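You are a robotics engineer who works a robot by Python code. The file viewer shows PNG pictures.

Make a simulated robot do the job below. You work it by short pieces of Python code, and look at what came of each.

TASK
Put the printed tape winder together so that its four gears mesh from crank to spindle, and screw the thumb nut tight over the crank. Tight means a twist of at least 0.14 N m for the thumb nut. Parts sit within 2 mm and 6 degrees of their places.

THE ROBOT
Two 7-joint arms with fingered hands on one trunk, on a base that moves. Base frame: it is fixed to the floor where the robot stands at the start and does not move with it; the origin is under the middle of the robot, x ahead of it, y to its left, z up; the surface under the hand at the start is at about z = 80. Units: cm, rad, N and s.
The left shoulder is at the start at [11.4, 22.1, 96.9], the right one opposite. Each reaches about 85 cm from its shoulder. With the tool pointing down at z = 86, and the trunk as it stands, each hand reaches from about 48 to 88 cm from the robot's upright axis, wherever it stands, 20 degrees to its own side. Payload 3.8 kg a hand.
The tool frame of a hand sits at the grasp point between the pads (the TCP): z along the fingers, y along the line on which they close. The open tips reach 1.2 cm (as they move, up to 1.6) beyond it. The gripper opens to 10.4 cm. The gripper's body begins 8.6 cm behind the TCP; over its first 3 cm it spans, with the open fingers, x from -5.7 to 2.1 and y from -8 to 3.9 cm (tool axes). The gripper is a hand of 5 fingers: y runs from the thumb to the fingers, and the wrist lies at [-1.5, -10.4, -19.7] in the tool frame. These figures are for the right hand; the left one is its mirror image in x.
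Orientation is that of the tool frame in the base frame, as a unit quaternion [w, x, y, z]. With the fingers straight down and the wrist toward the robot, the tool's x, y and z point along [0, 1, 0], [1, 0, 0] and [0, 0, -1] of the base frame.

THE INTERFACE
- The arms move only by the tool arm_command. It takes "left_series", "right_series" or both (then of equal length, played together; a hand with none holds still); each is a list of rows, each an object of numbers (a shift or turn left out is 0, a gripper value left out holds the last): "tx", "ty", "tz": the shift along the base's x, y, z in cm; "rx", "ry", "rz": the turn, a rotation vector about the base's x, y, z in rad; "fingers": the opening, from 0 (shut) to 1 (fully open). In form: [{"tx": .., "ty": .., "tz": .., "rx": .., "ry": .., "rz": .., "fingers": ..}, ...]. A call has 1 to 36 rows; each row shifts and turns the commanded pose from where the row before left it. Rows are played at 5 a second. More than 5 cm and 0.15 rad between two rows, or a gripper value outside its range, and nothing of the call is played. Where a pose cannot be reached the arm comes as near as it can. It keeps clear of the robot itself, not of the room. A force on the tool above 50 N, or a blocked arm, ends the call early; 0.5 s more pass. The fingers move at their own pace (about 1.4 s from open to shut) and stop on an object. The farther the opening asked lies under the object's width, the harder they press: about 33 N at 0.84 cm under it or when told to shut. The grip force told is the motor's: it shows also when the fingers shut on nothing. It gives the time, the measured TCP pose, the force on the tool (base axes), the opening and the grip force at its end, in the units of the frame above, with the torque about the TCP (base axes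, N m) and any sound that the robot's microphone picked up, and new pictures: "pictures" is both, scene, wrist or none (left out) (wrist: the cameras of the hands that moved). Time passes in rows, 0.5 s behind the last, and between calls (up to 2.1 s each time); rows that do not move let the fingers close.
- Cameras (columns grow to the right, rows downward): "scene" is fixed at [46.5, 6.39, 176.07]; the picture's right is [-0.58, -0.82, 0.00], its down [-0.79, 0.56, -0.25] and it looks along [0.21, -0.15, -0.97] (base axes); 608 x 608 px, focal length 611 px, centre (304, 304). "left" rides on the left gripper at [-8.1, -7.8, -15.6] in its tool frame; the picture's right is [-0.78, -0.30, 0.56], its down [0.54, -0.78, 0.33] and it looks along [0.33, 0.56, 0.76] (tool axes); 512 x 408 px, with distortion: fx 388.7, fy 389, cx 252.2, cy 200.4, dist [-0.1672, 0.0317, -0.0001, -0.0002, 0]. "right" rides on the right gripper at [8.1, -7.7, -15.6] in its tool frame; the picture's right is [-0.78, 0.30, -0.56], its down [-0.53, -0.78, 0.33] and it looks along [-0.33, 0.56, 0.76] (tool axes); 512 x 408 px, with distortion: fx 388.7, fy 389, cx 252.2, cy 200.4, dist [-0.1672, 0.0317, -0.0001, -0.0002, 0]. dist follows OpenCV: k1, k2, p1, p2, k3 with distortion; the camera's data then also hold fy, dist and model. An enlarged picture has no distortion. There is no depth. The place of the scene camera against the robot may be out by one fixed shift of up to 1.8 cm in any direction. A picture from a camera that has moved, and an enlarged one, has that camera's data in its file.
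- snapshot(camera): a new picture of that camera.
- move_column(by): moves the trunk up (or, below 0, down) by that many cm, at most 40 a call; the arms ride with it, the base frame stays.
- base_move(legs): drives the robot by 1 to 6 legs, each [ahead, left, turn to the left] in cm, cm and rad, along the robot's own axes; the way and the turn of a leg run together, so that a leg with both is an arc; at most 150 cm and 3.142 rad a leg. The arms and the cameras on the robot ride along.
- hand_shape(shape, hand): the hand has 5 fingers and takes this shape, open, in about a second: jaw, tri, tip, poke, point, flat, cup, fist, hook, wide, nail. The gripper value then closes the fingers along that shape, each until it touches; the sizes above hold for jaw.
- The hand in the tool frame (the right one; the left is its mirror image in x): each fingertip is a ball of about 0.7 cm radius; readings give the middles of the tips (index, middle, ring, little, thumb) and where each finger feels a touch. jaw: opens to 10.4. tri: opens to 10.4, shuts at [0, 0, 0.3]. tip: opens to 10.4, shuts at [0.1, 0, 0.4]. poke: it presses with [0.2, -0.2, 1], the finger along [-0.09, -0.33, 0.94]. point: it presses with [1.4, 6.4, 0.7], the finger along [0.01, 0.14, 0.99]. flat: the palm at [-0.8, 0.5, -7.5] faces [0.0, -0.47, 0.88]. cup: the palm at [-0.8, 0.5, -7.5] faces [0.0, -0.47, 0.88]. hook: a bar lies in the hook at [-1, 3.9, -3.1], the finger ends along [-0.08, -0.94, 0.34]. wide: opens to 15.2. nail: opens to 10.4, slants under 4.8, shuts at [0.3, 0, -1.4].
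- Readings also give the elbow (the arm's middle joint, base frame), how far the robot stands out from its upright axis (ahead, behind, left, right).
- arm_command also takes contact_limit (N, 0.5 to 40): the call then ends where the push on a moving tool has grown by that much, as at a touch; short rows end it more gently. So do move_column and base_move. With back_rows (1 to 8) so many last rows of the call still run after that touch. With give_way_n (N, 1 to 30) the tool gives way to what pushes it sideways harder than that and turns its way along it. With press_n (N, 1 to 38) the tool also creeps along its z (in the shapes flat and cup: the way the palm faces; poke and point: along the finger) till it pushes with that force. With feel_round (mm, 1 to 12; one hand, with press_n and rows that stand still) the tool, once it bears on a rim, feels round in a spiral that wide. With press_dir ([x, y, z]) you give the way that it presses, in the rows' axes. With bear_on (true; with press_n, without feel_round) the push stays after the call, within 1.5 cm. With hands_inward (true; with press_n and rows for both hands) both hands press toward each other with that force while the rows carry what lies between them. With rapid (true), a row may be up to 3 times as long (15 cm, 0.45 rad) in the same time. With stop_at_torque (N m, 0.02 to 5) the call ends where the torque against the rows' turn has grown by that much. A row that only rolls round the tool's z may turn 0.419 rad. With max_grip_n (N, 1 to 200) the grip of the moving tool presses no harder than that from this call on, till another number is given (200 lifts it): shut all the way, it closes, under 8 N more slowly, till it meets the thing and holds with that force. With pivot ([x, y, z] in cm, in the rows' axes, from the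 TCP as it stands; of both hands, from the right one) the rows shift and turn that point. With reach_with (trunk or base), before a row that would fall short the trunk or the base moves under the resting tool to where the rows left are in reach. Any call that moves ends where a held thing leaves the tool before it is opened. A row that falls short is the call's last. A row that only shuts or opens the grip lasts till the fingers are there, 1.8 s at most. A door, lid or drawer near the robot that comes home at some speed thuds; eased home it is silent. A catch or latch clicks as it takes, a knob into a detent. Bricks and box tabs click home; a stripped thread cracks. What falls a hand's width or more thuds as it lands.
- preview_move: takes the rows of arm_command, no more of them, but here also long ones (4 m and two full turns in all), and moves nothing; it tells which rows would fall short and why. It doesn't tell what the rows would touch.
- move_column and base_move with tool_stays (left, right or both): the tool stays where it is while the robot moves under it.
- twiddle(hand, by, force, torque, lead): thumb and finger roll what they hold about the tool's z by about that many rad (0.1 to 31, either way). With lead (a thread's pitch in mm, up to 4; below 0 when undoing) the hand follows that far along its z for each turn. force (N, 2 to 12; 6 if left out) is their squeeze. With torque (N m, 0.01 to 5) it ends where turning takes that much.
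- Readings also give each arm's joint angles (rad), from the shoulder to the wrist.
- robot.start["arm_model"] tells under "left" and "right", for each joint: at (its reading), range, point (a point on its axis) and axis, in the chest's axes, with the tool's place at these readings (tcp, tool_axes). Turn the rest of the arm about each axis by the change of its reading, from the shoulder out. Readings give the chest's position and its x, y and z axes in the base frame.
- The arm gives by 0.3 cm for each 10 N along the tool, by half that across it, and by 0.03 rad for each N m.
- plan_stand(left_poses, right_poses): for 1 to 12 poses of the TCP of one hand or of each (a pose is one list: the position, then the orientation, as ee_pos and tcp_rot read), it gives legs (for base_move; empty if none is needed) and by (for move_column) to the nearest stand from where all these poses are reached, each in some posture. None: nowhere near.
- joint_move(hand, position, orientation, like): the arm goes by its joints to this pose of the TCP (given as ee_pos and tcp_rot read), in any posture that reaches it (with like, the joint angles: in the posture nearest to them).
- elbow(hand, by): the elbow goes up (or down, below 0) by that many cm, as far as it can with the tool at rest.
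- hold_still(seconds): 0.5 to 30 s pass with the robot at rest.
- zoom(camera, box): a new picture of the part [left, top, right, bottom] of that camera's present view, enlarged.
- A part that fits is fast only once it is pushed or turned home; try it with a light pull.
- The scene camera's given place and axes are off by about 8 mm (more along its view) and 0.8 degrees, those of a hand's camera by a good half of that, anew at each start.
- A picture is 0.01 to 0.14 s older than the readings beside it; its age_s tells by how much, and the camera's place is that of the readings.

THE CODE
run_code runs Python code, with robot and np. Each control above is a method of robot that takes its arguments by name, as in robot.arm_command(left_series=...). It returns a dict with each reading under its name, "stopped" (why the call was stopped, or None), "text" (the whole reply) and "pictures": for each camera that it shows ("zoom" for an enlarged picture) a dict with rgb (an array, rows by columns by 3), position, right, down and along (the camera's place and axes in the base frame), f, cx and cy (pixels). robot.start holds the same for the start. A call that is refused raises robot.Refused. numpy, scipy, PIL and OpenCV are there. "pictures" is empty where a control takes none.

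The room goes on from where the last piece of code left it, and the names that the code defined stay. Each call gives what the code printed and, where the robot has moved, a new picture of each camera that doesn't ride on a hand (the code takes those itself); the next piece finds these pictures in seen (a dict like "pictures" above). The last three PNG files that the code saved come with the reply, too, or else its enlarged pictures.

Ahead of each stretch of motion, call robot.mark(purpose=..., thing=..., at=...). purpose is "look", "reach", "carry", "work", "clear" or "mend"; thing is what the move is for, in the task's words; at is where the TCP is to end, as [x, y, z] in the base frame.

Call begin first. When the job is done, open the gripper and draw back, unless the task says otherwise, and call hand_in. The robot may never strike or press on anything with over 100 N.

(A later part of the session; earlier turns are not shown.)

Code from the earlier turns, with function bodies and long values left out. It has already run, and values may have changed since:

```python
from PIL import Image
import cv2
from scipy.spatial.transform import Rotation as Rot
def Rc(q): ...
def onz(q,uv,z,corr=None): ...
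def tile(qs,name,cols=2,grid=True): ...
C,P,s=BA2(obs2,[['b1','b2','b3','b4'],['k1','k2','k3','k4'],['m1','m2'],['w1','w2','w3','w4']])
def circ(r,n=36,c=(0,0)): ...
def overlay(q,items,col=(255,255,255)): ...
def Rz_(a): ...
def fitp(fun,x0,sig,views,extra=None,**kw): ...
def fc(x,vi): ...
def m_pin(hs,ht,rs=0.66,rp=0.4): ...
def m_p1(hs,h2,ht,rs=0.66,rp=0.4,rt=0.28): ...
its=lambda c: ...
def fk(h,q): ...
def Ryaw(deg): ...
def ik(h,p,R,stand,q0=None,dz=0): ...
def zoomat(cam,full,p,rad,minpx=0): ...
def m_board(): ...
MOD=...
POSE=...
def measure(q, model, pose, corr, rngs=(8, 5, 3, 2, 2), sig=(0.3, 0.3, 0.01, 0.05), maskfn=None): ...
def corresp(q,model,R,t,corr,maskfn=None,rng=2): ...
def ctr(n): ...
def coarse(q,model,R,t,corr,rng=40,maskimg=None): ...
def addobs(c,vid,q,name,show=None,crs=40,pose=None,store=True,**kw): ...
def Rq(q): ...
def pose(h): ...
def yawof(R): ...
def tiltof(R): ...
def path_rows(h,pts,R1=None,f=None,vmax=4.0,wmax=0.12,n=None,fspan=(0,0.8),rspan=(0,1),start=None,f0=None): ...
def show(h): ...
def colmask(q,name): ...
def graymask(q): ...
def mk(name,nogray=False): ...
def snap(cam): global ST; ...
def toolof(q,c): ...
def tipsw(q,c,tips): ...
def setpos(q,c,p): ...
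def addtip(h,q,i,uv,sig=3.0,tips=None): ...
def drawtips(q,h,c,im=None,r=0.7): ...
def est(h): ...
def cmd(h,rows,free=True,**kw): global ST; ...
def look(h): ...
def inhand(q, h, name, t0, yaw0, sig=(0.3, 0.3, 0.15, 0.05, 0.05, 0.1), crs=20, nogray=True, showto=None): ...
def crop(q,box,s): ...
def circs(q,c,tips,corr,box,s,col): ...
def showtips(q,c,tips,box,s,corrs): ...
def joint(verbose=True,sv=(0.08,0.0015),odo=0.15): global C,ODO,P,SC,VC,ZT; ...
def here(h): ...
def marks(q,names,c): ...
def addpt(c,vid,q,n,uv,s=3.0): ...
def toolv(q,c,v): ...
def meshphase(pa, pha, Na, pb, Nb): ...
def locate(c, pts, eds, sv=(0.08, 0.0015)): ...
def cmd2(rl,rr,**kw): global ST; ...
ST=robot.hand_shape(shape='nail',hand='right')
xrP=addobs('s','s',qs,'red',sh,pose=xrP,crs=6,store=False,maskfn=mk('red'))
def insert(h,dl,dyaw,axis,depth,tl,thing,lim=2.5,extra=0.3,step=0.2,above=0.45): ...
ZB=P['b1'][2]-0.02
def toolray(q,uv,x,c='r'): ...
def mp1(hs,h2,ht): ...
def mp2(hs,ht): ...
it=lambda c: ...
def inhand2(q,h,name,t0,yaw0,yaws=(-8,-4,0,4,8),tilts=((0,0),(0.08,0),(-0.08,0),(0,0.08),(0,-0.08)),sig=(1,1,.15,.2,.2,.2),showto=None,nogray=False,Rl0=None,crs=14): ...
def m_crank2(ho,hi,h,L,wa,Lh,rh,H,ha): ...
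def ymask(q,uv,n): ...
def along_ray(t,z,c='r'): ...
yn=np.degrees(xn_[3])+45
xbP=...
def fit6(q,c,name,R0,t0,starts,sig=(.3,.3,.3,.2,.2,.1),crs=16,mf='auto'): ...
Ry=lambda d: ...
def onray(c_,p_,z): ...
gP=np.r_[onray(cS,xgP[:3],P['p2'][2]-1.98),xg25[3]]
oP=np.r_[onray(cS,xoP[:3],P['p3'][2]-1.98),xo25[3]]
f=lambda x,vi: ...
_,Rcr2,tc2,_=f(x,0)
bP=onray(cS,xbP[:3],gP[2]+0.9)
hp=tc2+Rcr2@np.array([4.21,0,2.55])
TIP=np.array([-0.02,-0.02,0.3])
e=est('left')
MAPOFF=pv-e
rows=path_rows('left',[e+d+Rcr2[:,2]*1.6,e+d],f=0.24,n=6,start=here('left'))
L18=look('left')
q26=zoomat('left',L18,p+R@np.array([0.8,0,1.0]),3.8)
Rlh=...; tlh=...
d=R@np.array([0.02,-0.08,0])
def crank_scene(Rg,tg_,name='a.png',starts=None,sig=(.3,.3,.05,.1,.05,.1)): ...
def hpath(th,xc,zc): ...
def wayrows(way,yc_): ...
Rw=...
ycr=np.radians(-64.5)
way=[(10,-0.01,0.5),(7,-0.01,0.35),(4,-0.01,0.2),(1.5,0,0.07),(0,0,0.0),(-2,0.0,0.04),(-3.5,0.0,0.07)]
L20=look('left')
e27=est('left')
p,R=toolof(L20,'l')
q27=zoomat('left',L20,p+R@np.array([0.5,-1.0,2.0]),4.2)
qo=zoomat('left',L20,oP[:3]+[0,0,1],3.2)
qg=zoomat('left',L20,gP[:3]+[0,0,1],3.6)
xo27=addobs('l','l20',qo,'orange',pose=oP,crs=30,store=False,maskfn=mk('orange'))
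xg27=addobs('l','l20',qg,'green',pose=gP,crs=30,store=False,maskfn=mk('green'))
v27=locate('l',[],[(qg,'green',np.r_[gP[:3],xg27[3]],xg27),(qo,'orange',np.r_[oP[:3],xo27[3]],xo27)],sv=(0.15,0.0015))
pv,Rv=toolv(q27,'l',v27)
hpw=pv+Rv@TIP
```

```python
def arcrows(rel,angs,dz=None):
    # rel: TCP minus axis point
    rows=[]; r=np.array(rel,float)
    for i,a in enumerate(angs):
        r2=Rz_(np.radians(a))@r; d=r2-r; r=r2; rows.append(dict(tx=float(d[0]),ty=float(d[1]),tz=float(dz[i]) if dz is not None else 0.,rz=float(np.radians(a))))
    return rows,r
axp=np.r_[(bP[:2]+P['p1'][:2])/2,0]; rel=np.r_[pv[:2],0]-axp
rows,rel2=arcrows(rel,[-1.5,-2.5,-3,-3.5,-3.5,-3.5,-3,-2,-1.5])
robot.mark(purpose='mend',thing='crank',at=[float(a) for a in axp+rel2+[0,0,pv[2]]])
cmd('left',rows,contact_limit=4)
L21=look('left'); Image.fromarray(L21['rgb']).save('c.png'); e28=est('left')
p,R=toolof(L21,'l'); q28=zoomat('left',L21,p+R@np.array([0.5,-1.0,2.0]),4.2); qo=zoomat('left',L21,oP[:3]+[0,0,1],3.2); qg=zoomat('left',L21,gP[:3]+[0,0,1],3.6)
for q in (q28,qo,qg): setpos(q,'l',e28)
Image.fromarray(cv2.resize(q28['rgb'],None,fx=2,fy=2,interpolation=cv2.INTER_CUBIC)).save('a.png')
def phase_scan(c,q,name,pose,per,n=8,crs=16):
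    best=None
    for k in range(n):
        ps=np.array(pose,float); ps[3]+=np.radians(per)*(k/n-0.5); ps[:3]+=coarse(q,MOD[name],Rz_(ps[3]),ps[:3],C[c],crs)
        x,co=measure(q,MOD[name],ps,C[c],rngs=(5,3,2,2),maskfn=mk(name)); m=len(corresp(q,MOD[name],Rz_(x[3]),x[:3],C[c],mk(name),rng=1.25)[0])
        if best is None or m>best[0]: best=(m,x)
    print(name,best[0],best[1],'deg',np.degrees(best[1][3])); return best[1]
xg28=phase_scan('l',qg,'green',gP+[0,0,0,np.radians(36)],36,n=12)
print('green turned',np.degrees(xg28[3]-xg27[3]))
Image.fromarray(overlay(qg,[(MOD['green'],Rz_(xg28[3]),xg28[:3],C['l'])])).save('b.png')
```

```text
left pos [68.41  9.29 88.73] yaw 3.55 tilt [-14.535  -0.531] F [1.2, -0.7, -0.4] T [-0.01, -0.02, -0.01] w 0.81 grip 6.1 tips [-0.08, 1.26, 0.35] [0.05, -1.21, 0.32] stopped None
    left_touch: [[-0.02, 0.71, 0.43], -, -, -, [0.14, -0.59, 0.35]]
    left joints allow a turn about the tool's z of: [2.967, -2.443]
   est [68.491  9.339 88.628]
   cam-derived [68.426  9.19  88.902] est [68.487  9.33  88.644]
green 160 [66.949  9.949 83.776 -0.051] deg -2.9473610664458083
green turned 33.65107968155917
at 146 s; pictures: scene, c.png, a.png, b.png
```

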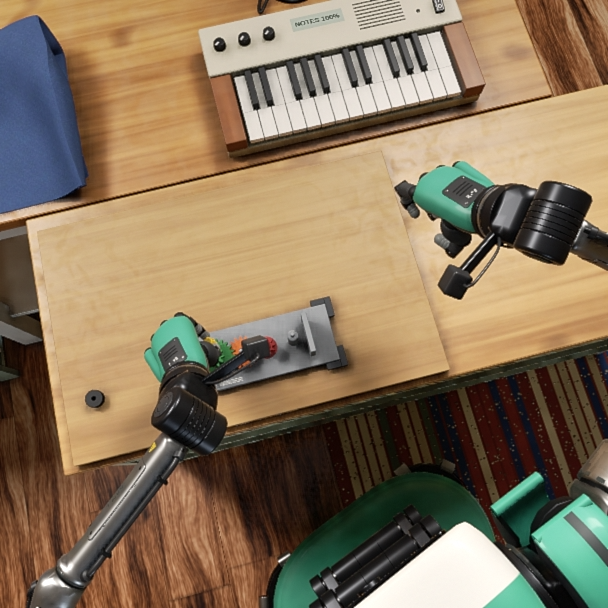

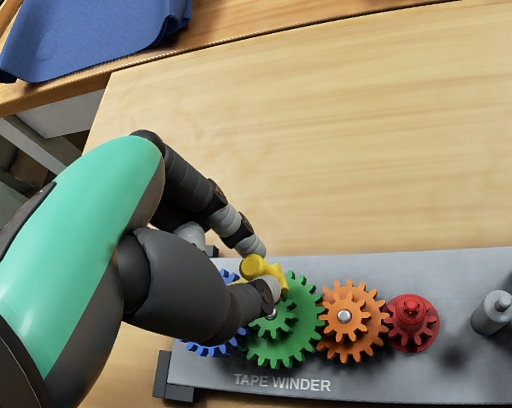

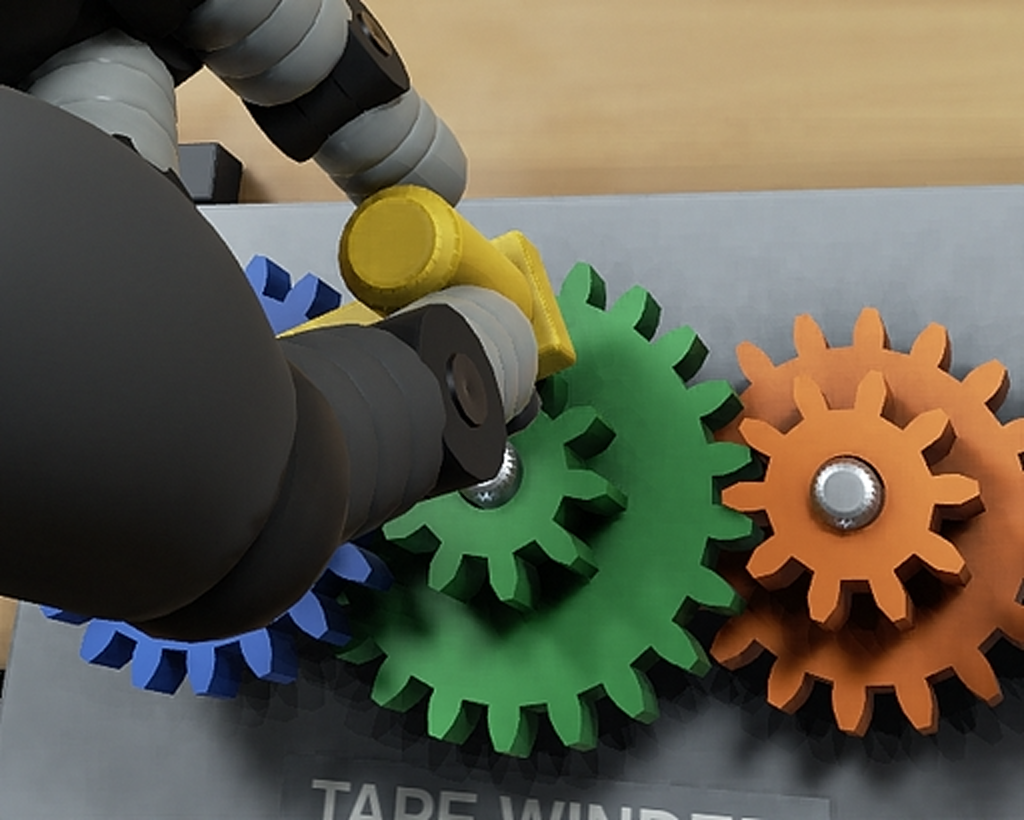

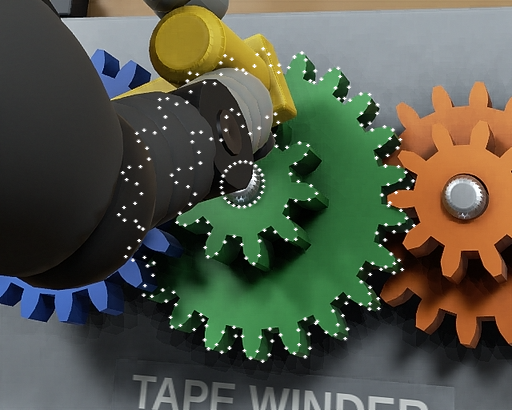

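```python
qb=zoomat('left',L21,bP+[0,0,1],3.6); qr=zoomat('left',L21,[64.25,2.83,84.3],3.2)
for q in (qb,qr): setpos(q,'l',e28)
xo28=phase_scan('l',qo,'orange',oP+[0,0,0,np.radians(-70)],40,n=12); xr28=phase_scan('l',qr,'red',[64.25,2.83,ZB+0.1,xrP[3]+np.radians(120)],36,n=8)
xb28=phase_scan('l',qb,'blue',np.r_[bP,np.radians(7.4-18.5)],18,n=8,crs=8)
print('orange turned',np.degrees(xo28[3]-xo27[3]),'red',np.degrees(xr28[3]-xrP[3]),'boss-90',np.degrees(xb28[3]+0.321)-90)
v28=locate('l',[],[(qg,'green',np.r_[gP[:3],xg28[3]],xg28),(qo,'orange',np.r_[oP[:3],xo28[3]],xo28)],sv=(0.15,0.0015))
pv,Rv=toolv(q28,'l',v28); c_=C['l']+v28
f=lambda x,vi:(MOD['crank'],Rz_(x[0])@Ry(x[1]),bP+[x[2],x[3],0.79+x[4]],c_)
x=fitp(f,[np.radians(-88.5),-3.5,0,0,0.07],[.1,3,.03,.03,.03],[q28],rngs=(8,6,4,3,2,2),maskfn=mk('crank',True)); print(np.degrees(x[0]),x[1:])
tile([overlay(q28,[f(x,0)],(255,0,0)),overlay(qb,[(MOD['blue'],Rz_(xb28[3]),xb28[:3],C['l'])]),overlay(qo,[(MOD['orange'],Rz_(xo28[3]),xo28[:3],C['l'])]),overlay(qr,[(MOD['red'],Rz_(xr28[3]),xr28[:3],C['l'])])],'a.png')
```

```text
orange 202 [65.575  6.156 82.911 -2.18 ] deg -124.90853629741429
red 181 [64.294  2.865 82.517 -0.652] deg -37.352607436542634
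blue 60 [68.334 13.492 84.679 -0.212] deg -12.145417563830643
orange turned -66.80951598264936 red 115.1566540223074 boss-90 -83.75347234013121
view [0.019 0.042 0.027] [-0.058  0.023 -0.055] cost 2.7743464629894166 pt res []
n [22] rms 0.42
-87.57701307549539 [-2.61  -0.003  0.012  0.069]
at 146 s; pictures: a.png
```

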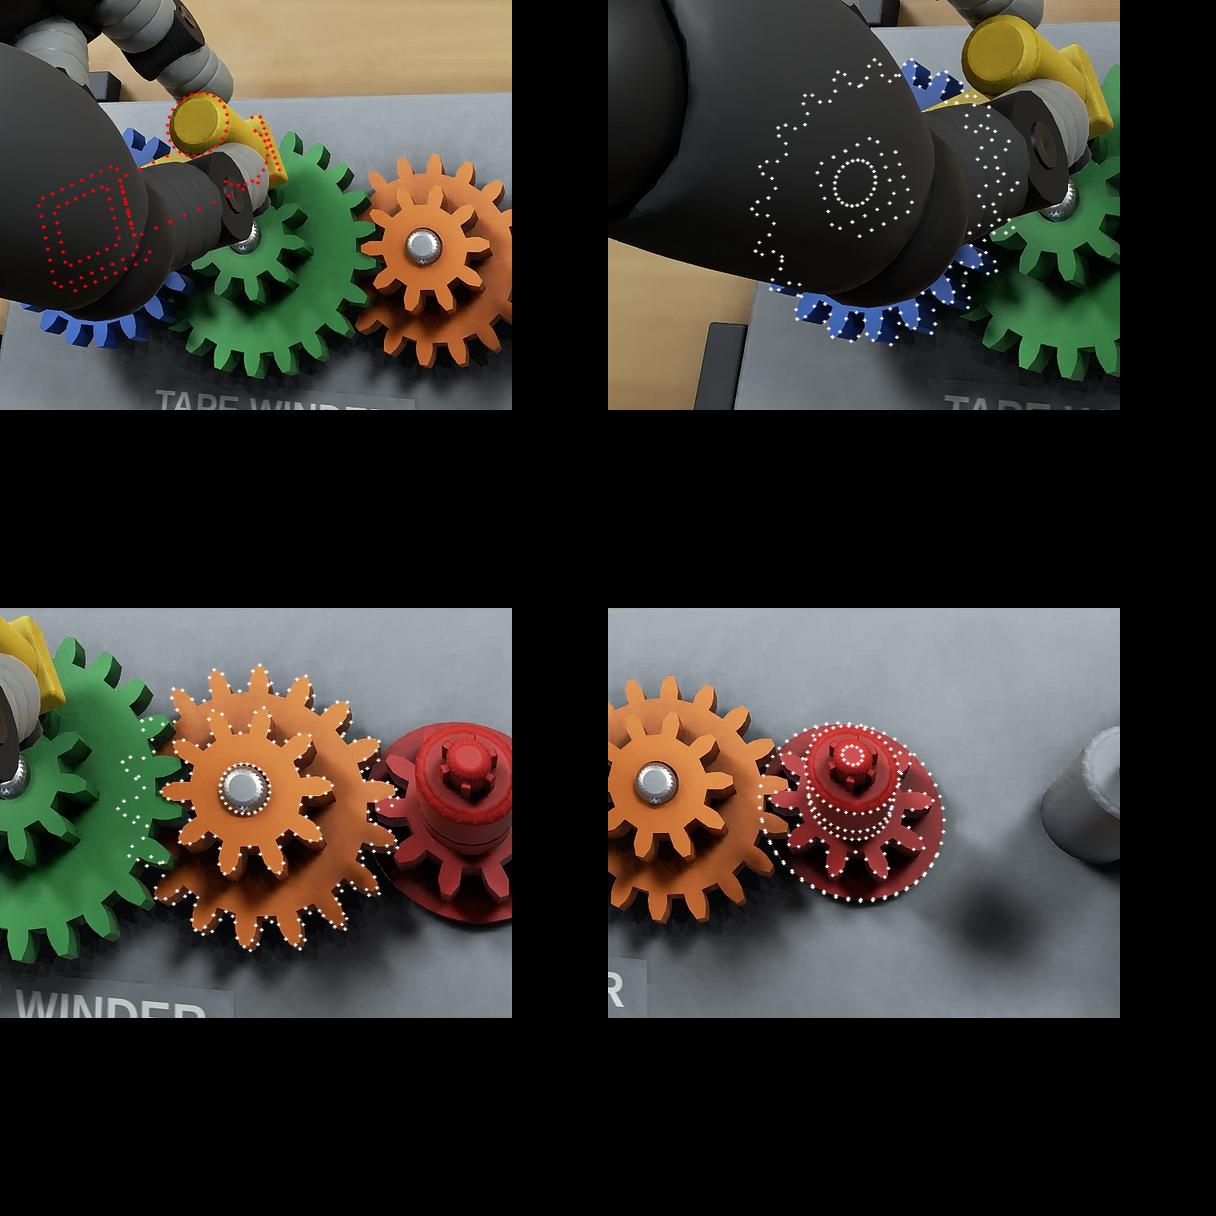

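```python
rel=np.r_[pv[:2],0]-axp; rows,rel2=arcrows(rel,[1.0,1.0],dz=[-0.03,-0.05])
nrm=Rz_(np.radians(-85.6))@np.array([0,1.,0]); w_=nrm*np.radians(1.2); dd=Rz_(np.radians(-85.6))@np.array([0.055,0,-0.04])
rows+=[dict(tx=float(dd[0]),ty=float(dd[1]),tz=float(dd[2]),rx=float(w_[0]),ry=float(w_[1])),{}]
cmd('left',rows)
e=est('left'); robot.mark(purpose='clear',thing='crank',at=list(e+[0,0,4]))
cmd('left',[dict(fingers=0.26),dict(fingers=0.26),dict(fingers=0.26),dict(tz=0.7),dict(tz=1.4),dict(tz=1.9)])
xn_=POSE['nut']; tgL=np.array([xn_[0],xn_[1],ZT+1.2+1.9])
L22=look('left'); q29=zoomat('left',L22,bP+[0.2,-2,1.5],4.4); setpos(q29,'l',est('left')); Image.fromarray(cv2.resize(q29['rgb'],None,fx=2,fy=2,interpolation=cv2.INTER_CUBIC)).save('b.png')
qg=zoomat('left',L22,gP[:3]+[0,0,1],3.6); qo=zoomat('left',L22,oP[:3]+[0,0,1],3.2)
for q in (qg,qo): setpos(q,'l',est('left'))
xg29=addobs('l','l22',qg,'green',pose=np.r_[gP[:3],xg28[3]],crs=24,store=False,maskfn=mk('green')); xo29=addobs('l','l22',qo,'orange',pose=np.r_[oP[:3],xo28[3]],crs=24,store=False,maskfn=mk('orange'))
v29=locate('l',[],[(qg,'green',np.r_[gP[:3],xg29[3]],xg29),(qo,'orange',np.r_[oP[:3],xo29[3]],xo29)],sv=(0.15,0.0015)); c_=C['l']+v29
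f=lambda x,vi:(MOD['crank'],Rz_(x[0])@Ry(x[1])@Rot.from_euler('x',x[5],degrees=True).as_matrix(),bP+[x[2],x[3],0.79+x[4]],c_)
x=fitp(f,[np.radians(-85.6),-1,0,0,0.03,0],[.1,5,.06,.06,.1,3],[q29],rngs=(8,6,4,3,2,2),maskfn=mk('crank',True)); print('crank yaw',np.degrees(x[0]),'droop,dx,dy,dz,roll',x[1:])
Image.fromarray(cv2.resize(overlay(q29,[f(x,0)],(255,0,0)),None,fx=2,fy=2,interpolation=cv2.INTER_CUBIC)).save('a.png')
```

```text
left pos [68.6   9.25 88.72] yaw 5.39 tilt [-13.305  -0.627] F [0.6, -0.8, 1.1] T [0.01, 0.01, 0.03] w 0.76 grip 5.9 tips [-0.08, 1.26, 0.35] [0.05, -1.21, 0.32] stopped None
    left_touch: [[-0.04, 0.6, 0.39], -, -, -, [0.1, -0.72, 0.25]]
    left joints allow a turn about the tool's z of: [2.967, -2.443]
   est [68.633  9.283 88.535]
left pos [68.44  9.2  92.63] yaw 5.40 tilt [-13.22   -0.705] F [0.1, -0.9, -0.3] T [0.02, 0.0, 0.01] w 2.57 grip 0.0 tips [0.04, 2.3, 0.48] [-0.03, -2.18, 0.33] stopped None
    left joints allow a turn about the tool's z of: [2.793, -2.094]
   est [68.623  9.278 92.54 ]
   cam-derived [68.573  9.233 92.678] est [68.621  9.276 92.547]
l l22 green 170 [66.947  9.971 83.777 -0.047] d [ 0.044  0.046 -0.004  0.004]
l l22 orange 200 [65.576  6.17  82.912 -2.188] d [ 0.035  0.001 -0.007 -0.008]
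view [0.042 0.048 0.05 ] [-0.048  0.07   0.013] cost 3.171717831927384 pt res []
n [18] rms 0.64
crank yaw -84.56780052866698 droop,dx,dy,dz,roll [-3.386 -0.004 -0.104 -0.007  0.734]
at 149 s; pictures: scene, b.png, a.png
```

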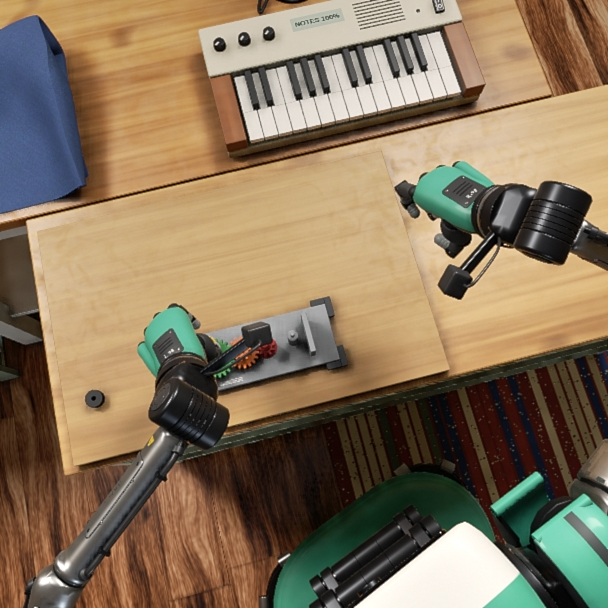

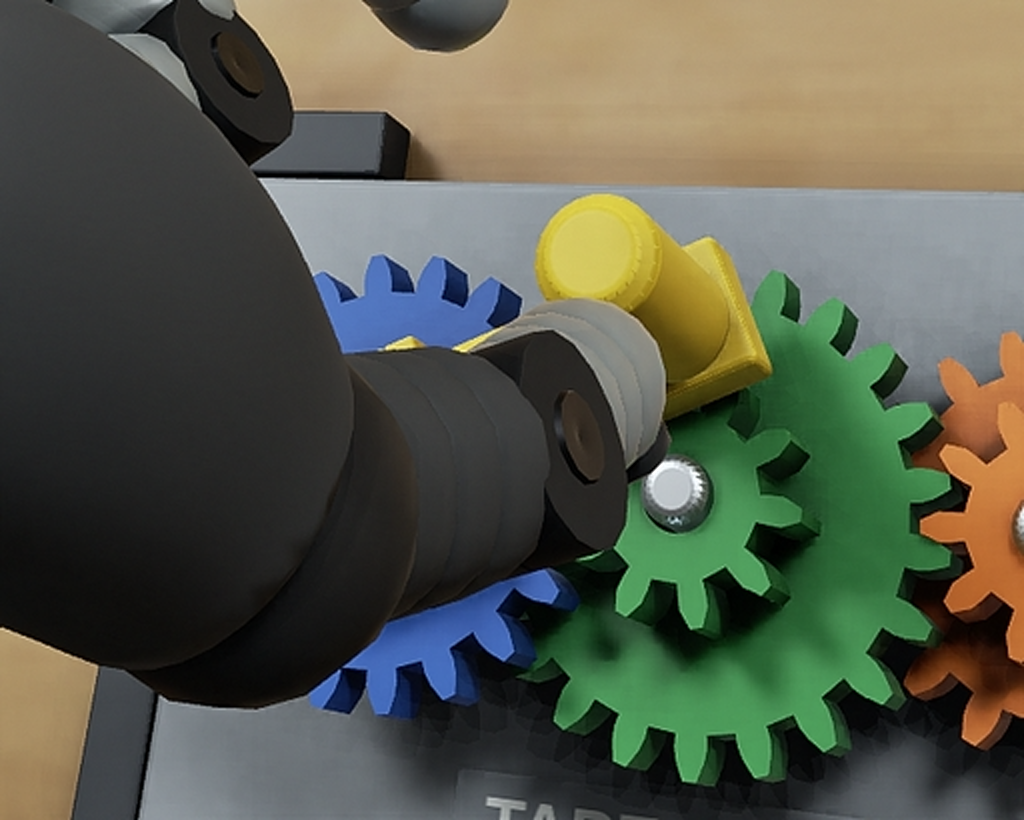

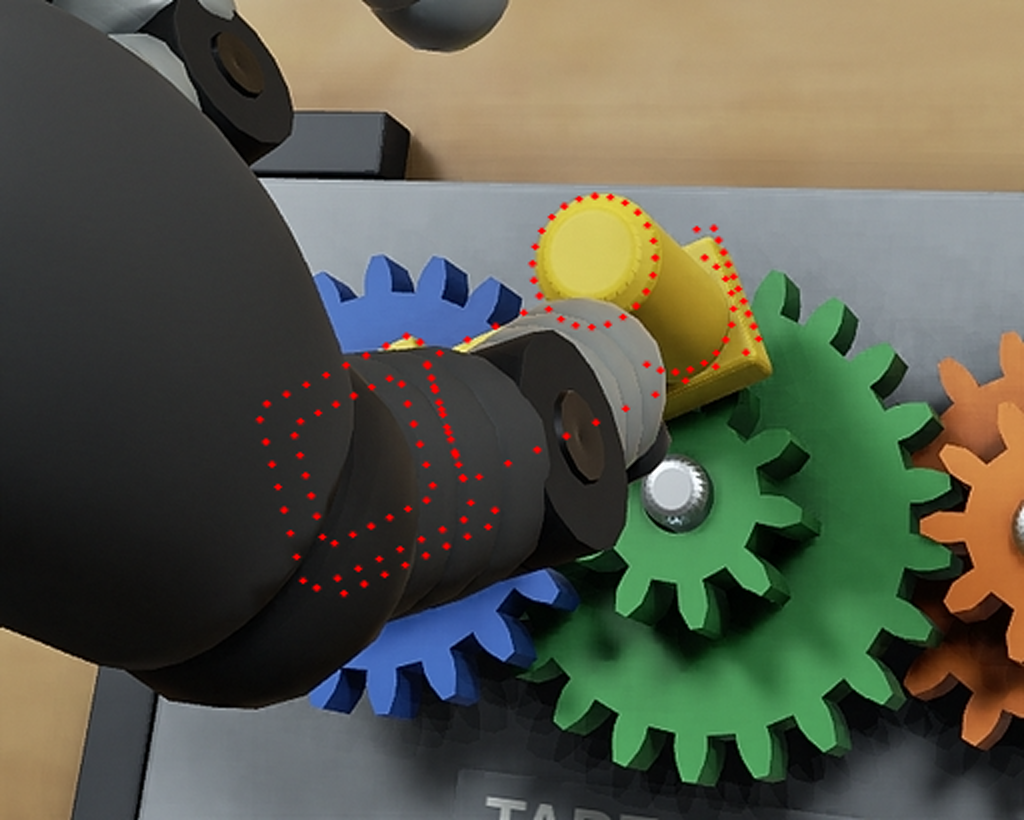

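```python
robot.mark(purpose='reach',thing='thumb nut',at=list(tgL-[0,0,1.9]))
e=est('left'); rows=path_rows('left',[e+[1,9,1],tgL+[0,0,7],tgL],Ryaw(yn),f=0.35,vmax=3.8,start=here('left')); print(len(rows))
cmd('left',rows)
L23=look('left'); q=zoomat('left',L23,ctr('nut'),3.4); setpos(q,'l',est('left')); qL23=q
sh=[]; x=addobs('l','l23',q,'nut',sh,crs=30,store=False); xf=addobs('l','l23',q,'nut',pose=x,crs=0,store=False,sig=(1,1,1,.05))
Image.fromarray(cv2.resize(drawtips(q,'left',C['l'],sh[0]),None,fx=2,fy=2,interpolation=cv2.INTER_CUBIC)).save('a.png')
S9=snap('scene'); qs=zoomat('scene',S9,[68.0,11.5,86.3],4.8)
xbP=addobs('s','s',qs,'blue',pose=np.r_[bP,xb28[3]],crs=6,store=False,maskfn=mk('blue'))
n,Rw,tw=fit6(qs,'s','crank',Rz_(np.radians(-85)),bP+[0,0,0.82],[(Ry(a),np.zeros(3)) for a in (-2,2)],sig=(.3,.3,.03,.1,.1,.1))
yc_=np.arctan2(Rw[1,0],Rw[0,0]); print(n,'frame rel seat',Rz_(yc_).T@(tw-xbP[:3])-[0,0,0.79],'droop',np.degrees(np.arcsin(-Rw[2,0])),'roll',np.degrees(np.arcsin(Rw[2,1])),'yaw',np.degrees(yc_),'boss',np.degrees(xbP[3]+0.321)-90)
tile([qs,overlay(qs,[(MOD['crank'],Rw,tw,C['s'])],(255,0,0))],'b.png')
```

```text
10
left pos [72.42 28.05 84.34] yaw 20.78 tilt [0.036 0.254] F [-0.5, 0.0, 0.0] T [-0.01, 0.02, 0.0] w 3.76 grip 0.1 tips [-0.01, 2.72, 0.45] [-0.01, -2.6, 0.26] stopped None
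    left joints allow a turn about the tool's z of: [2.793, -2.094]
   est [72.643 28.092 84.351]
   cam-derived [72.566 28.004 84.365] est [72.64  28.088 84.351]
l l23 nut 69 [72.77  28.136 81.251 -0.419] d [ 0.116  0.042  0.    -0.001]
l l23 nut 69 [72.762 28.123 81.276 -0.418] d [-0.008 -0.013  0.025  0.001]
s s blue 183 [68.185 13.433 84.68  -0.2  ] d [-0.084 -0.022 -0.002  0.012]
133 frame rel seat [-0.006  0.015  0.038] droop -0.5826745490990046 roll -1.8926607380621612 yaw -85.76651172287697 boss -83.06577303193558
at 152 s; pictures: scene, a.png, b.png
```

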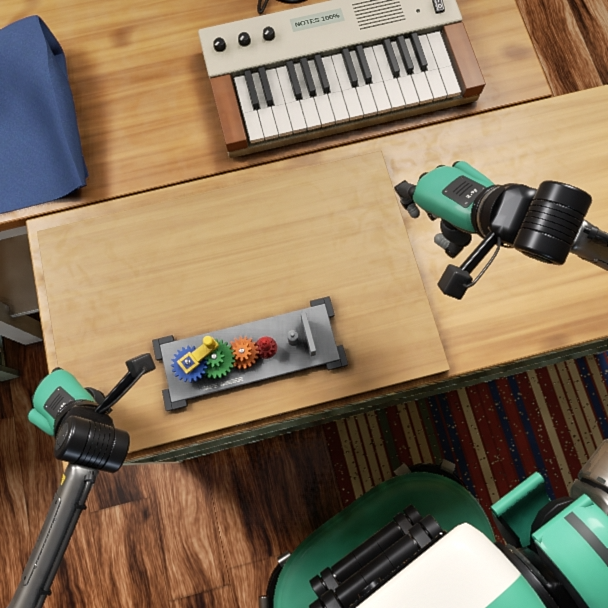

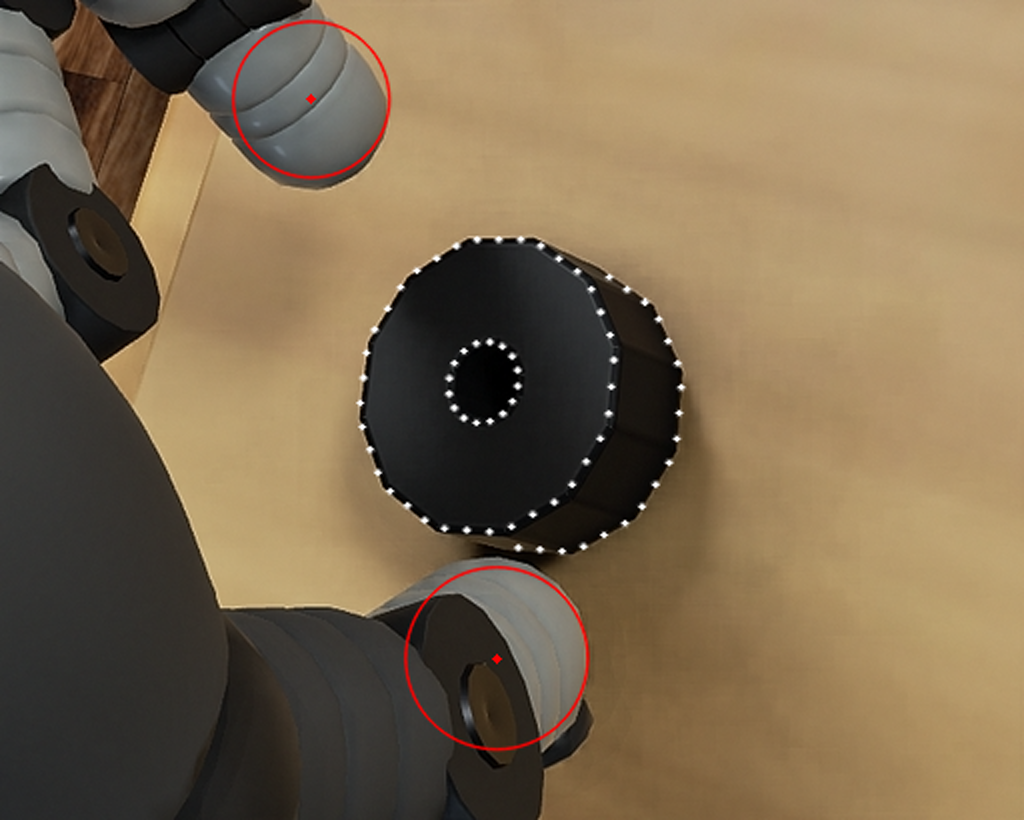

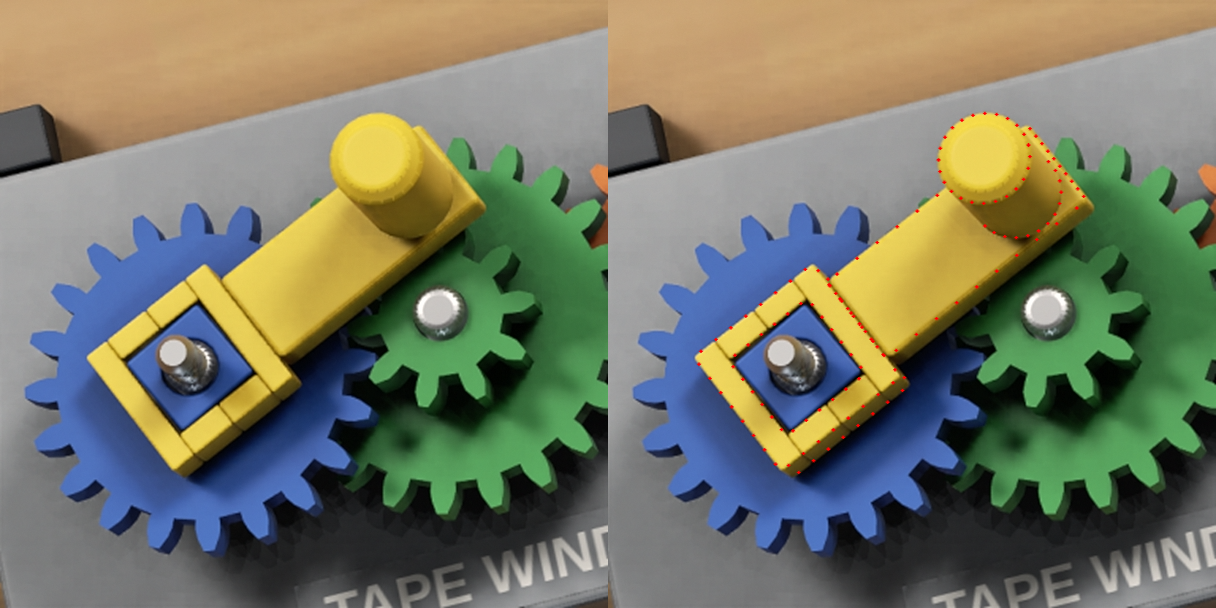

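```python
e=est('left'); R=pose('left')[1]; tg=np.r_[(x[:2]+xf[:2])/2,ZT+1.22]-R@np.array([-0.02,-0.02,0]); print(tg-e)
robot.mark(purpose='reach',thing='thumb nut',at=list(tg))
rows=path_rows('left',[np.r_[tg[:2],e[2]-0.7],tg],n=6,start=here('left'))
cmd('left',rows,contact_limit=3)
if ST['stopped'] is None and ST['left_wrist_force'][2]<2.5:
    cmd('left',[dict(fingers=0.0)],max_grip_n=8)
L24=look('left'); p,R=toolof(L24,'l'); q=zoomat('left',L24,p+[0,0,-0.6],2.8)
tl,Rl=inhand2(q,'left','nut',[0,0,1.22],x[3]-np.radians(yawof(R)),yaws=(-4,0,4),tilts=((0,0),),sig=(1,1,.08,.02,.02,.1),showto='a.png')
```

```text
[ 0.138  0.067 -1.88 ]
left pos [72.62 28.09 82.56] yaw 21.28 tilt [-0.03   0.159] F [-0.8, 0.5, -0.8] T [0.01, -0.03, -0.01] w 3.76 grip 0.0 tips [-0.01, 2.72, 0.45] [-0.01, -2.6, 0.26] stopped None
    left joints allow a turn about the tool's z of: [2.793, -2.094]
   est [72.771 28.152 82.475]
left pos [72.61 28.08 82.57] yaw 21.19 tilt [-0.095  0.065] F [0.0, 0.2, -0.1] T [0.0, -0.05, -0.01] w 2.44 grip 8.3 tips [-0.16, 1.92, 0.35] [0.05, -1.81, 0.18] stopped None
    left_mean force: [0.06, 0.02, -0.11]
    left_touch: [[-0.06, 1.43, 0.31], -, -, -, [0.08, -1.21, 0.35]]
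    right_mean force: [0.12, -0.18, 0.12]
    left joints allow a turn about the tool's z of: [2.793, -2.094]
   est [72.764 28.149 82.479]
   cam-derived [72.647 27.957 82.684] est [72.759 28.142 82.487]
58 nut in tool [0.06  0.06  1.233] axis in tool [ 0.021  0.011 -0.999] rel yaw -45.28 world [72.68  28.032 81.45 ] axis [0.003 0.024 1.   ]
at 155 s; pictures: scene, a.png
```

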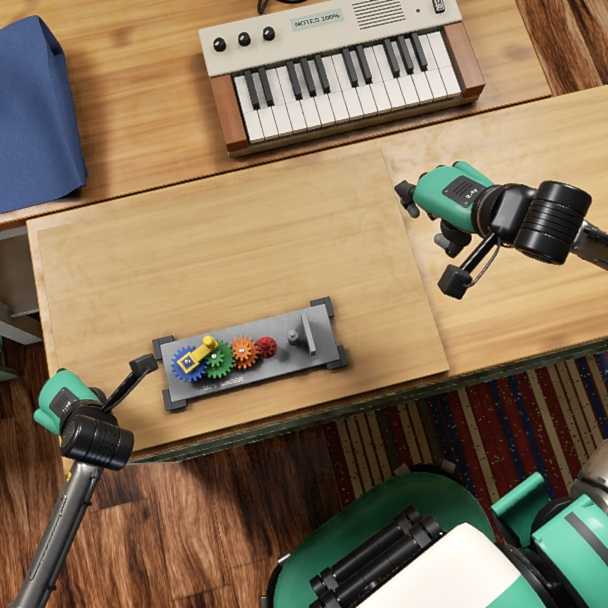

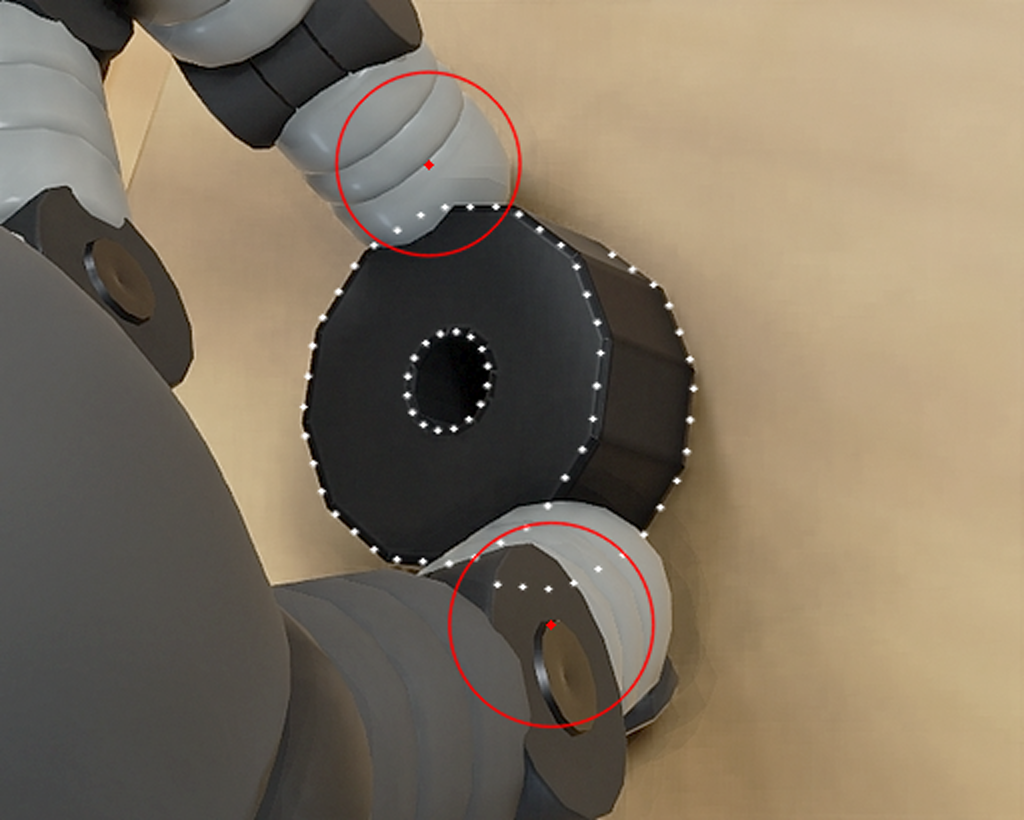

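```python
p,R=toolof(q,'l'); yn0=np.arctan2((R@Rl)[1,0],(R@Rl)[0,0])
def m_nut2(r,h,rh,ch):
    def pl(r): p=circ(r,12); return np.vstack([np.linspace(p[i],p[(i+1)%12],4,endpoint=False) for i in range(12)])
    return [(pl(r),0,h,'tb'),(circ(rh,16),0,h,'h')]
f=lambda x_,vi:(m_nut2(x_[4],x_[5],x_[6],0),Rz_(x_[3]),x_[:3],C['l'])
xx=fitp(f,np.r_[p+R@tl,yn0,1.32,1.18,0.36],[.2,.2,.03,.05,.03,.1,.02],[q],rngs=(5,4,3,2,2)); print(xx,R.T@(xx[:3]-p))
MOD['nut']=m_nut2(*xx[4:7],0); tl=R.T@(xx[:3]-p); Rl=R.T@Rz_(xx[3])
Rn=Ryaw(15); off=Rn@np.array([0.71,0.70,0])*1.0; tg=P['p1']+off+[0,0,1.7]-Rn@tl-MAPOFF*0.4
robot.mark(purpose='carry',thing='thumb nut',at=list(P['p1']-Rn@tl))
e=est('left'); rows=[dict(tz=0.4),dict(tz=0.8)]+path_rows('left',[e+[0,0,10],tg+[1,4,3],tg],Rn,vmax=2.8,start=(e+[0,0,1.2],pose('left')[1])); print(len(rows))
cmd('left',rows)
L25=look('left'); Image.fromarray(L25['rgb']).save('b.png'); e30=est('left')
p,R=toolof(L25,'l'); q30=zoomat('left',L25,p+[0,0,-1.2],3.0)
qp1=zoomat('left',L25,P['p1'],1.0); qg=zoomat('left',L25,gP[:3]+[0,0,1],3.6); qo=zoomat('left',L25,oP[:3]+[0,0,1],3.2)
for q in (q30,qp1,qg,qo): setpos(q,'l',e30)
tl,Rl=inhand2(q30,'left','nut',tl,0,Rl0=Rl,yaws=(-4,0,4),tilts=((0,0),(0,.06),(0,-.06)),sig=(1,1,.02,.05,.05,.1),showto='a.png',crs=8)
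sh=[]; xg30=addobs('l','l25',qg,'green',sh,pose=np.r_[gP[:3],xg29[3]],crs=24,store=False,maskfn=mk('green')); xo30=addobs('l','l25',qo,'orange',sh,pose=np.r_[oP[:3],xo29[3]],crs=24,store=False,maskfn=mk('orange'))
tile([marks(qp1,['p1'],C['l'])]+sh,'c.png',3)
```

```text
n [75] rms 0.44
[72.7   28.081 81.453 -0.424  1.352  1.186  0.333] [0.097 0.096 1.231]
13
left pos [68.75 14.07 90.52] yaw 15.11 tilt [-0.252  0.048] F [-0.6, -0.6, -0.2] T [0.03, 0.01, -0.02] w 2.45 grip 7.9 tips [-0.16, 1.92, 0.35] [0.05, -1.81, 0.18] stopped None
    left_touch: [[-0.19, 1.42, 0.38], -, -, -, [-0.04, -1.23, 0.28]]
    left joints allow a turn about the tool's z of: [2.793, -1.745]
   est [68.772 14.163 90.499]
   cam-derived [68.864 14.132 90.579] est [68.775 14.162 90.502]
71 nut in tool [0.076 0.083 1.224] axis in tool [ 0.032  0.034 -0.999] rel yaw -45.19 world [68.837 14.255 89.277] axis [0.023 0.042 0.999]
l l25 green 182 [66.903  9.919 83.782 -0.047] d [ 0.    -0.006  0.001  0.   ]
l l25 orange 200 [65.53   6.107 82.914 -2.186] d [-0.012 -0.062 -0.005  0.001]
p1 [250.88  182.073]
at 158 s; pictures: scene, b.png, a.png, c.png
```

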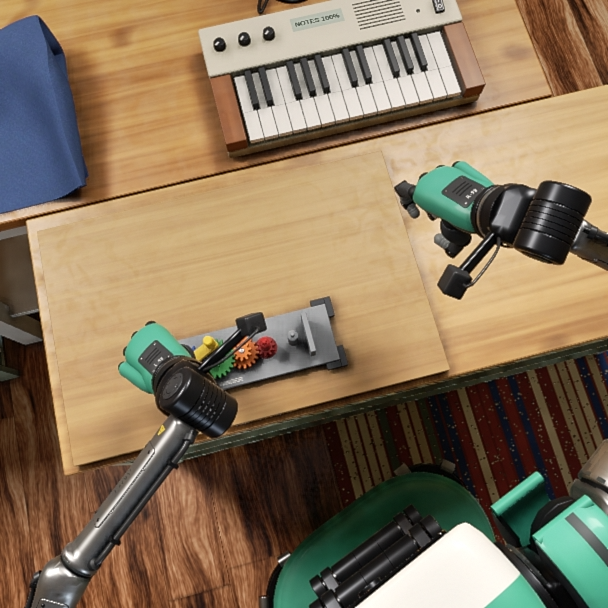

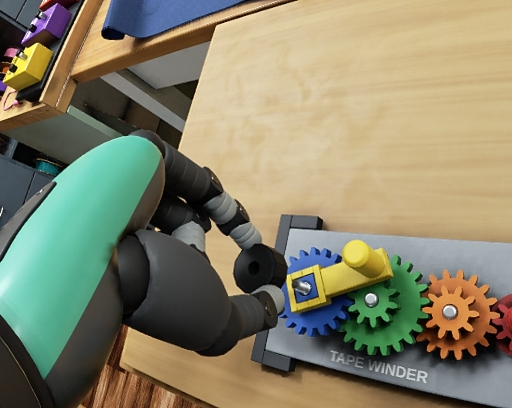

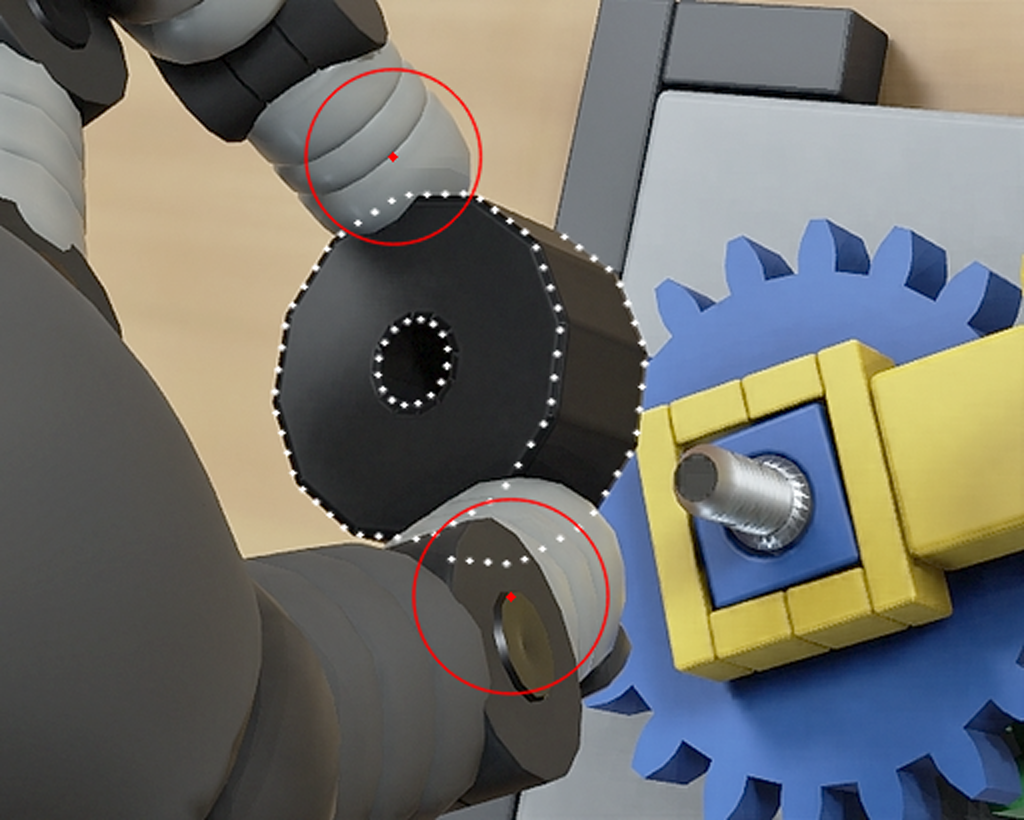

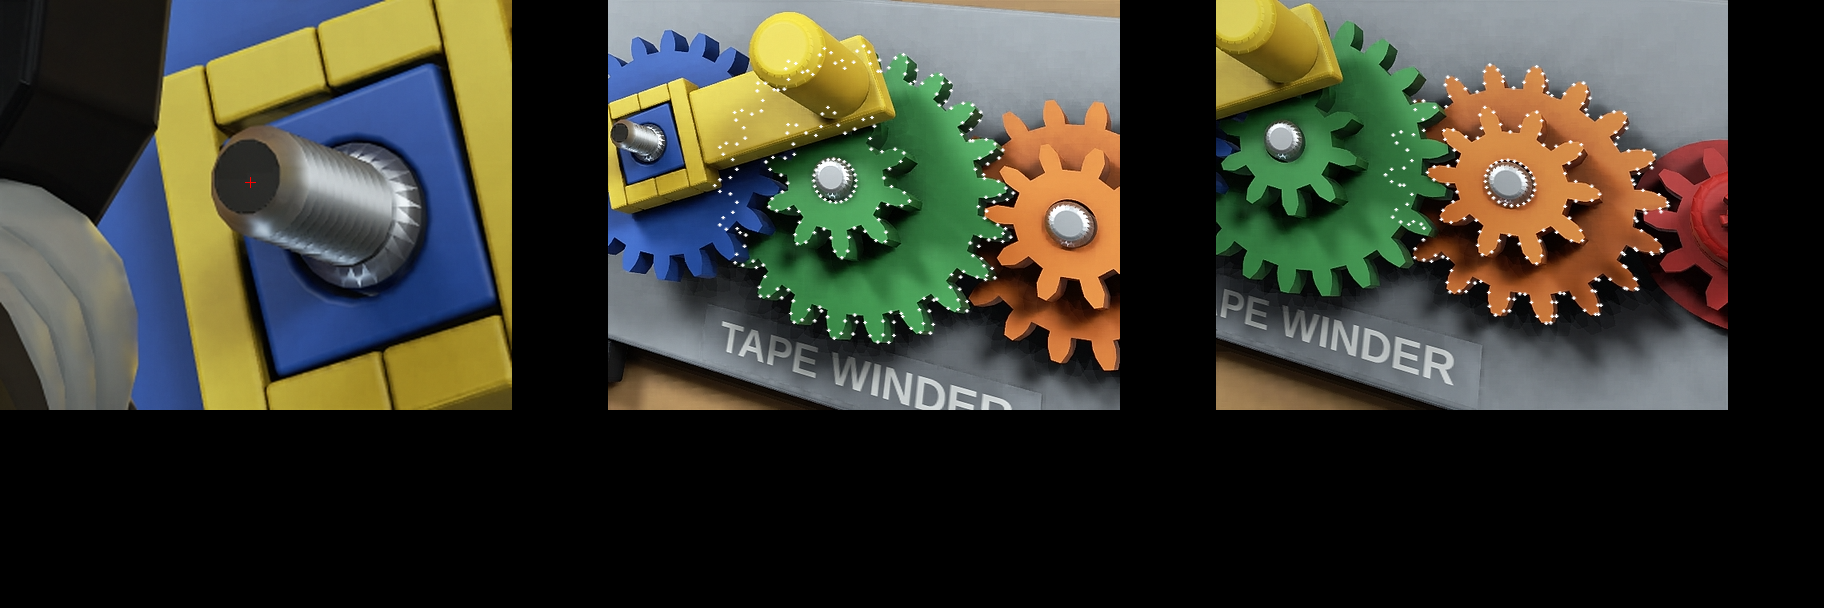

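```python
v30=locate('l',[(qp1,P['p1'],(246,177),2)],[(qg,'green',np.r_[gP[:3],xg30[3]],xg30),(qo,'orange',np.r_[oP[:3],xo30[3]],xo30)],sv=(0.1,0.0015))
pv,Rv=toolv(q30,'l',v30); w=pv+Rv@tl
top=onz(qp1,(246,177),P['p1'][2],C['l']+v30); dl=top-w; print(top,P['p1'],'delta',dl)
e=est('left'); MAP30=pv-e
robot.mark(purpose='carry',thing='thumb nut',at=list(pv+dl-[0,0,0.3]))
rows=path_rows('left',[e+[dl[0],dl[1],-0.4],e+[dl[0],dl[1],dl[2]+0.35]],n=6,start=here('left'))+[dict(tz=-0.1)]*12
print('z when the nut meets the stud top',e[2]+dl[2]); ZTOP=e[2]+dl[2]
cmd('left',rows,contact_limit=2.5)
def nutlook(name='a.png',tl0=None,Rl0=None,yaws=(-4,0,4),sigz=0.15):
    L_=snap('left'); p,R=toolof(L_,'l'); q=zoomat('left',L_,p+[0,0,-1.2],3.0); qg=zoomat('left',L_,gP[:3]+[0,0,1],3.6); qo=zoomat('left',L_,oP[:3]+[0,0,1],3.2); eds=[]
    for qq,n,po in ((qg,'green',np.r_[gP[:3],xg30[3]]),(qo,'orange',np.r_[oP[:3],xo30[3]])):
        if qq is not None:
            xm=addobs('l','v',qq,n,pose=po,crs=24,store=False,maskfn=mk(n)); eds.append((qq,n,np.r_[po[:3],xm[3]],xm))
    v=locate('l',[],eds,sv=(0.15,0.0015)); pv,Rv=toolv(q,'l',v); print('tool',pv,'yaw',yawof(Rv),'stud axis in tool',(Rv.T@(np.r_[top[:2],pv[2]]-pv))[:2])
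    return L_,q,v,pv,Rv
L26,q31,v31,pv,Rv=nutlook()
tl31,Rl31=inhand2(q31,'left','nut',tl,0,Rl0=Rl,yaws=(-4,0,4),tilts=((0,0),(0,.06),(0,-.06)),sig=(1,1,.02,.05,.05,.1),showto='a.png',crs=8)
print('nut base minus stud top',pv+Rv@tl31-top)
```

```text
view [0.042 0.057 0.158] [-0.084 -0.232 -0.43 ] cost 4.908071990900096 pt res [0.45  0.466]
[68.252 13.459 87.608] [68.246 13.453 87.608] delta [-0.601 -0.857 -1.509]
z when the nut meets the stud top 88.9926582465162
left pos [68.14 13.2  88.08] yaw 15.11 tilt [-0.161 -0.021] F [1.2, 1.0, 0.5] T [-0.03, -0.04, 0.01] w 2.35 grip 7.9 tips [0.0, 1.97, 0.35] [-0.07, -1.71, 0.16] stopped None
    left_touch: [[0.02, 1.58, 0.43], -, -, -, [-0.03, -1.14, 0.3]]
    left joints allow a turn about the tool's z of: [2.967, -1.92]
   est [68.173 13.301 88.14 ]
l v green 177 [67.018  9.876 83.777 -0.05 ] d [ 0.115 -0.049 -0.004 -0.003]
l v orange 203 [65.642  6.077 82.911 -2.188] d [ 0.1   -0.092 -0.008 -0.001]
view [-0.026  0.129  0.05 ] [-0.227 -0.098  0.025] cost 3.2295600417724493 pt res []
tool [68.197 13.362 88.055] yaw 15.09539086159431 stud axis in tool [0.079 0.079]
72 nut in tool [0.136 0.118 1.223] axis in tool [ 0.002  0.046 -0.999] rel yaw -43.70 world [68.37  13.431 86.898] axis [0.043 0.018 0.999]
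nut base minus stud top [ 0.024  0.06  -0.777]
at 162 s; pictures: scene, a.png
```

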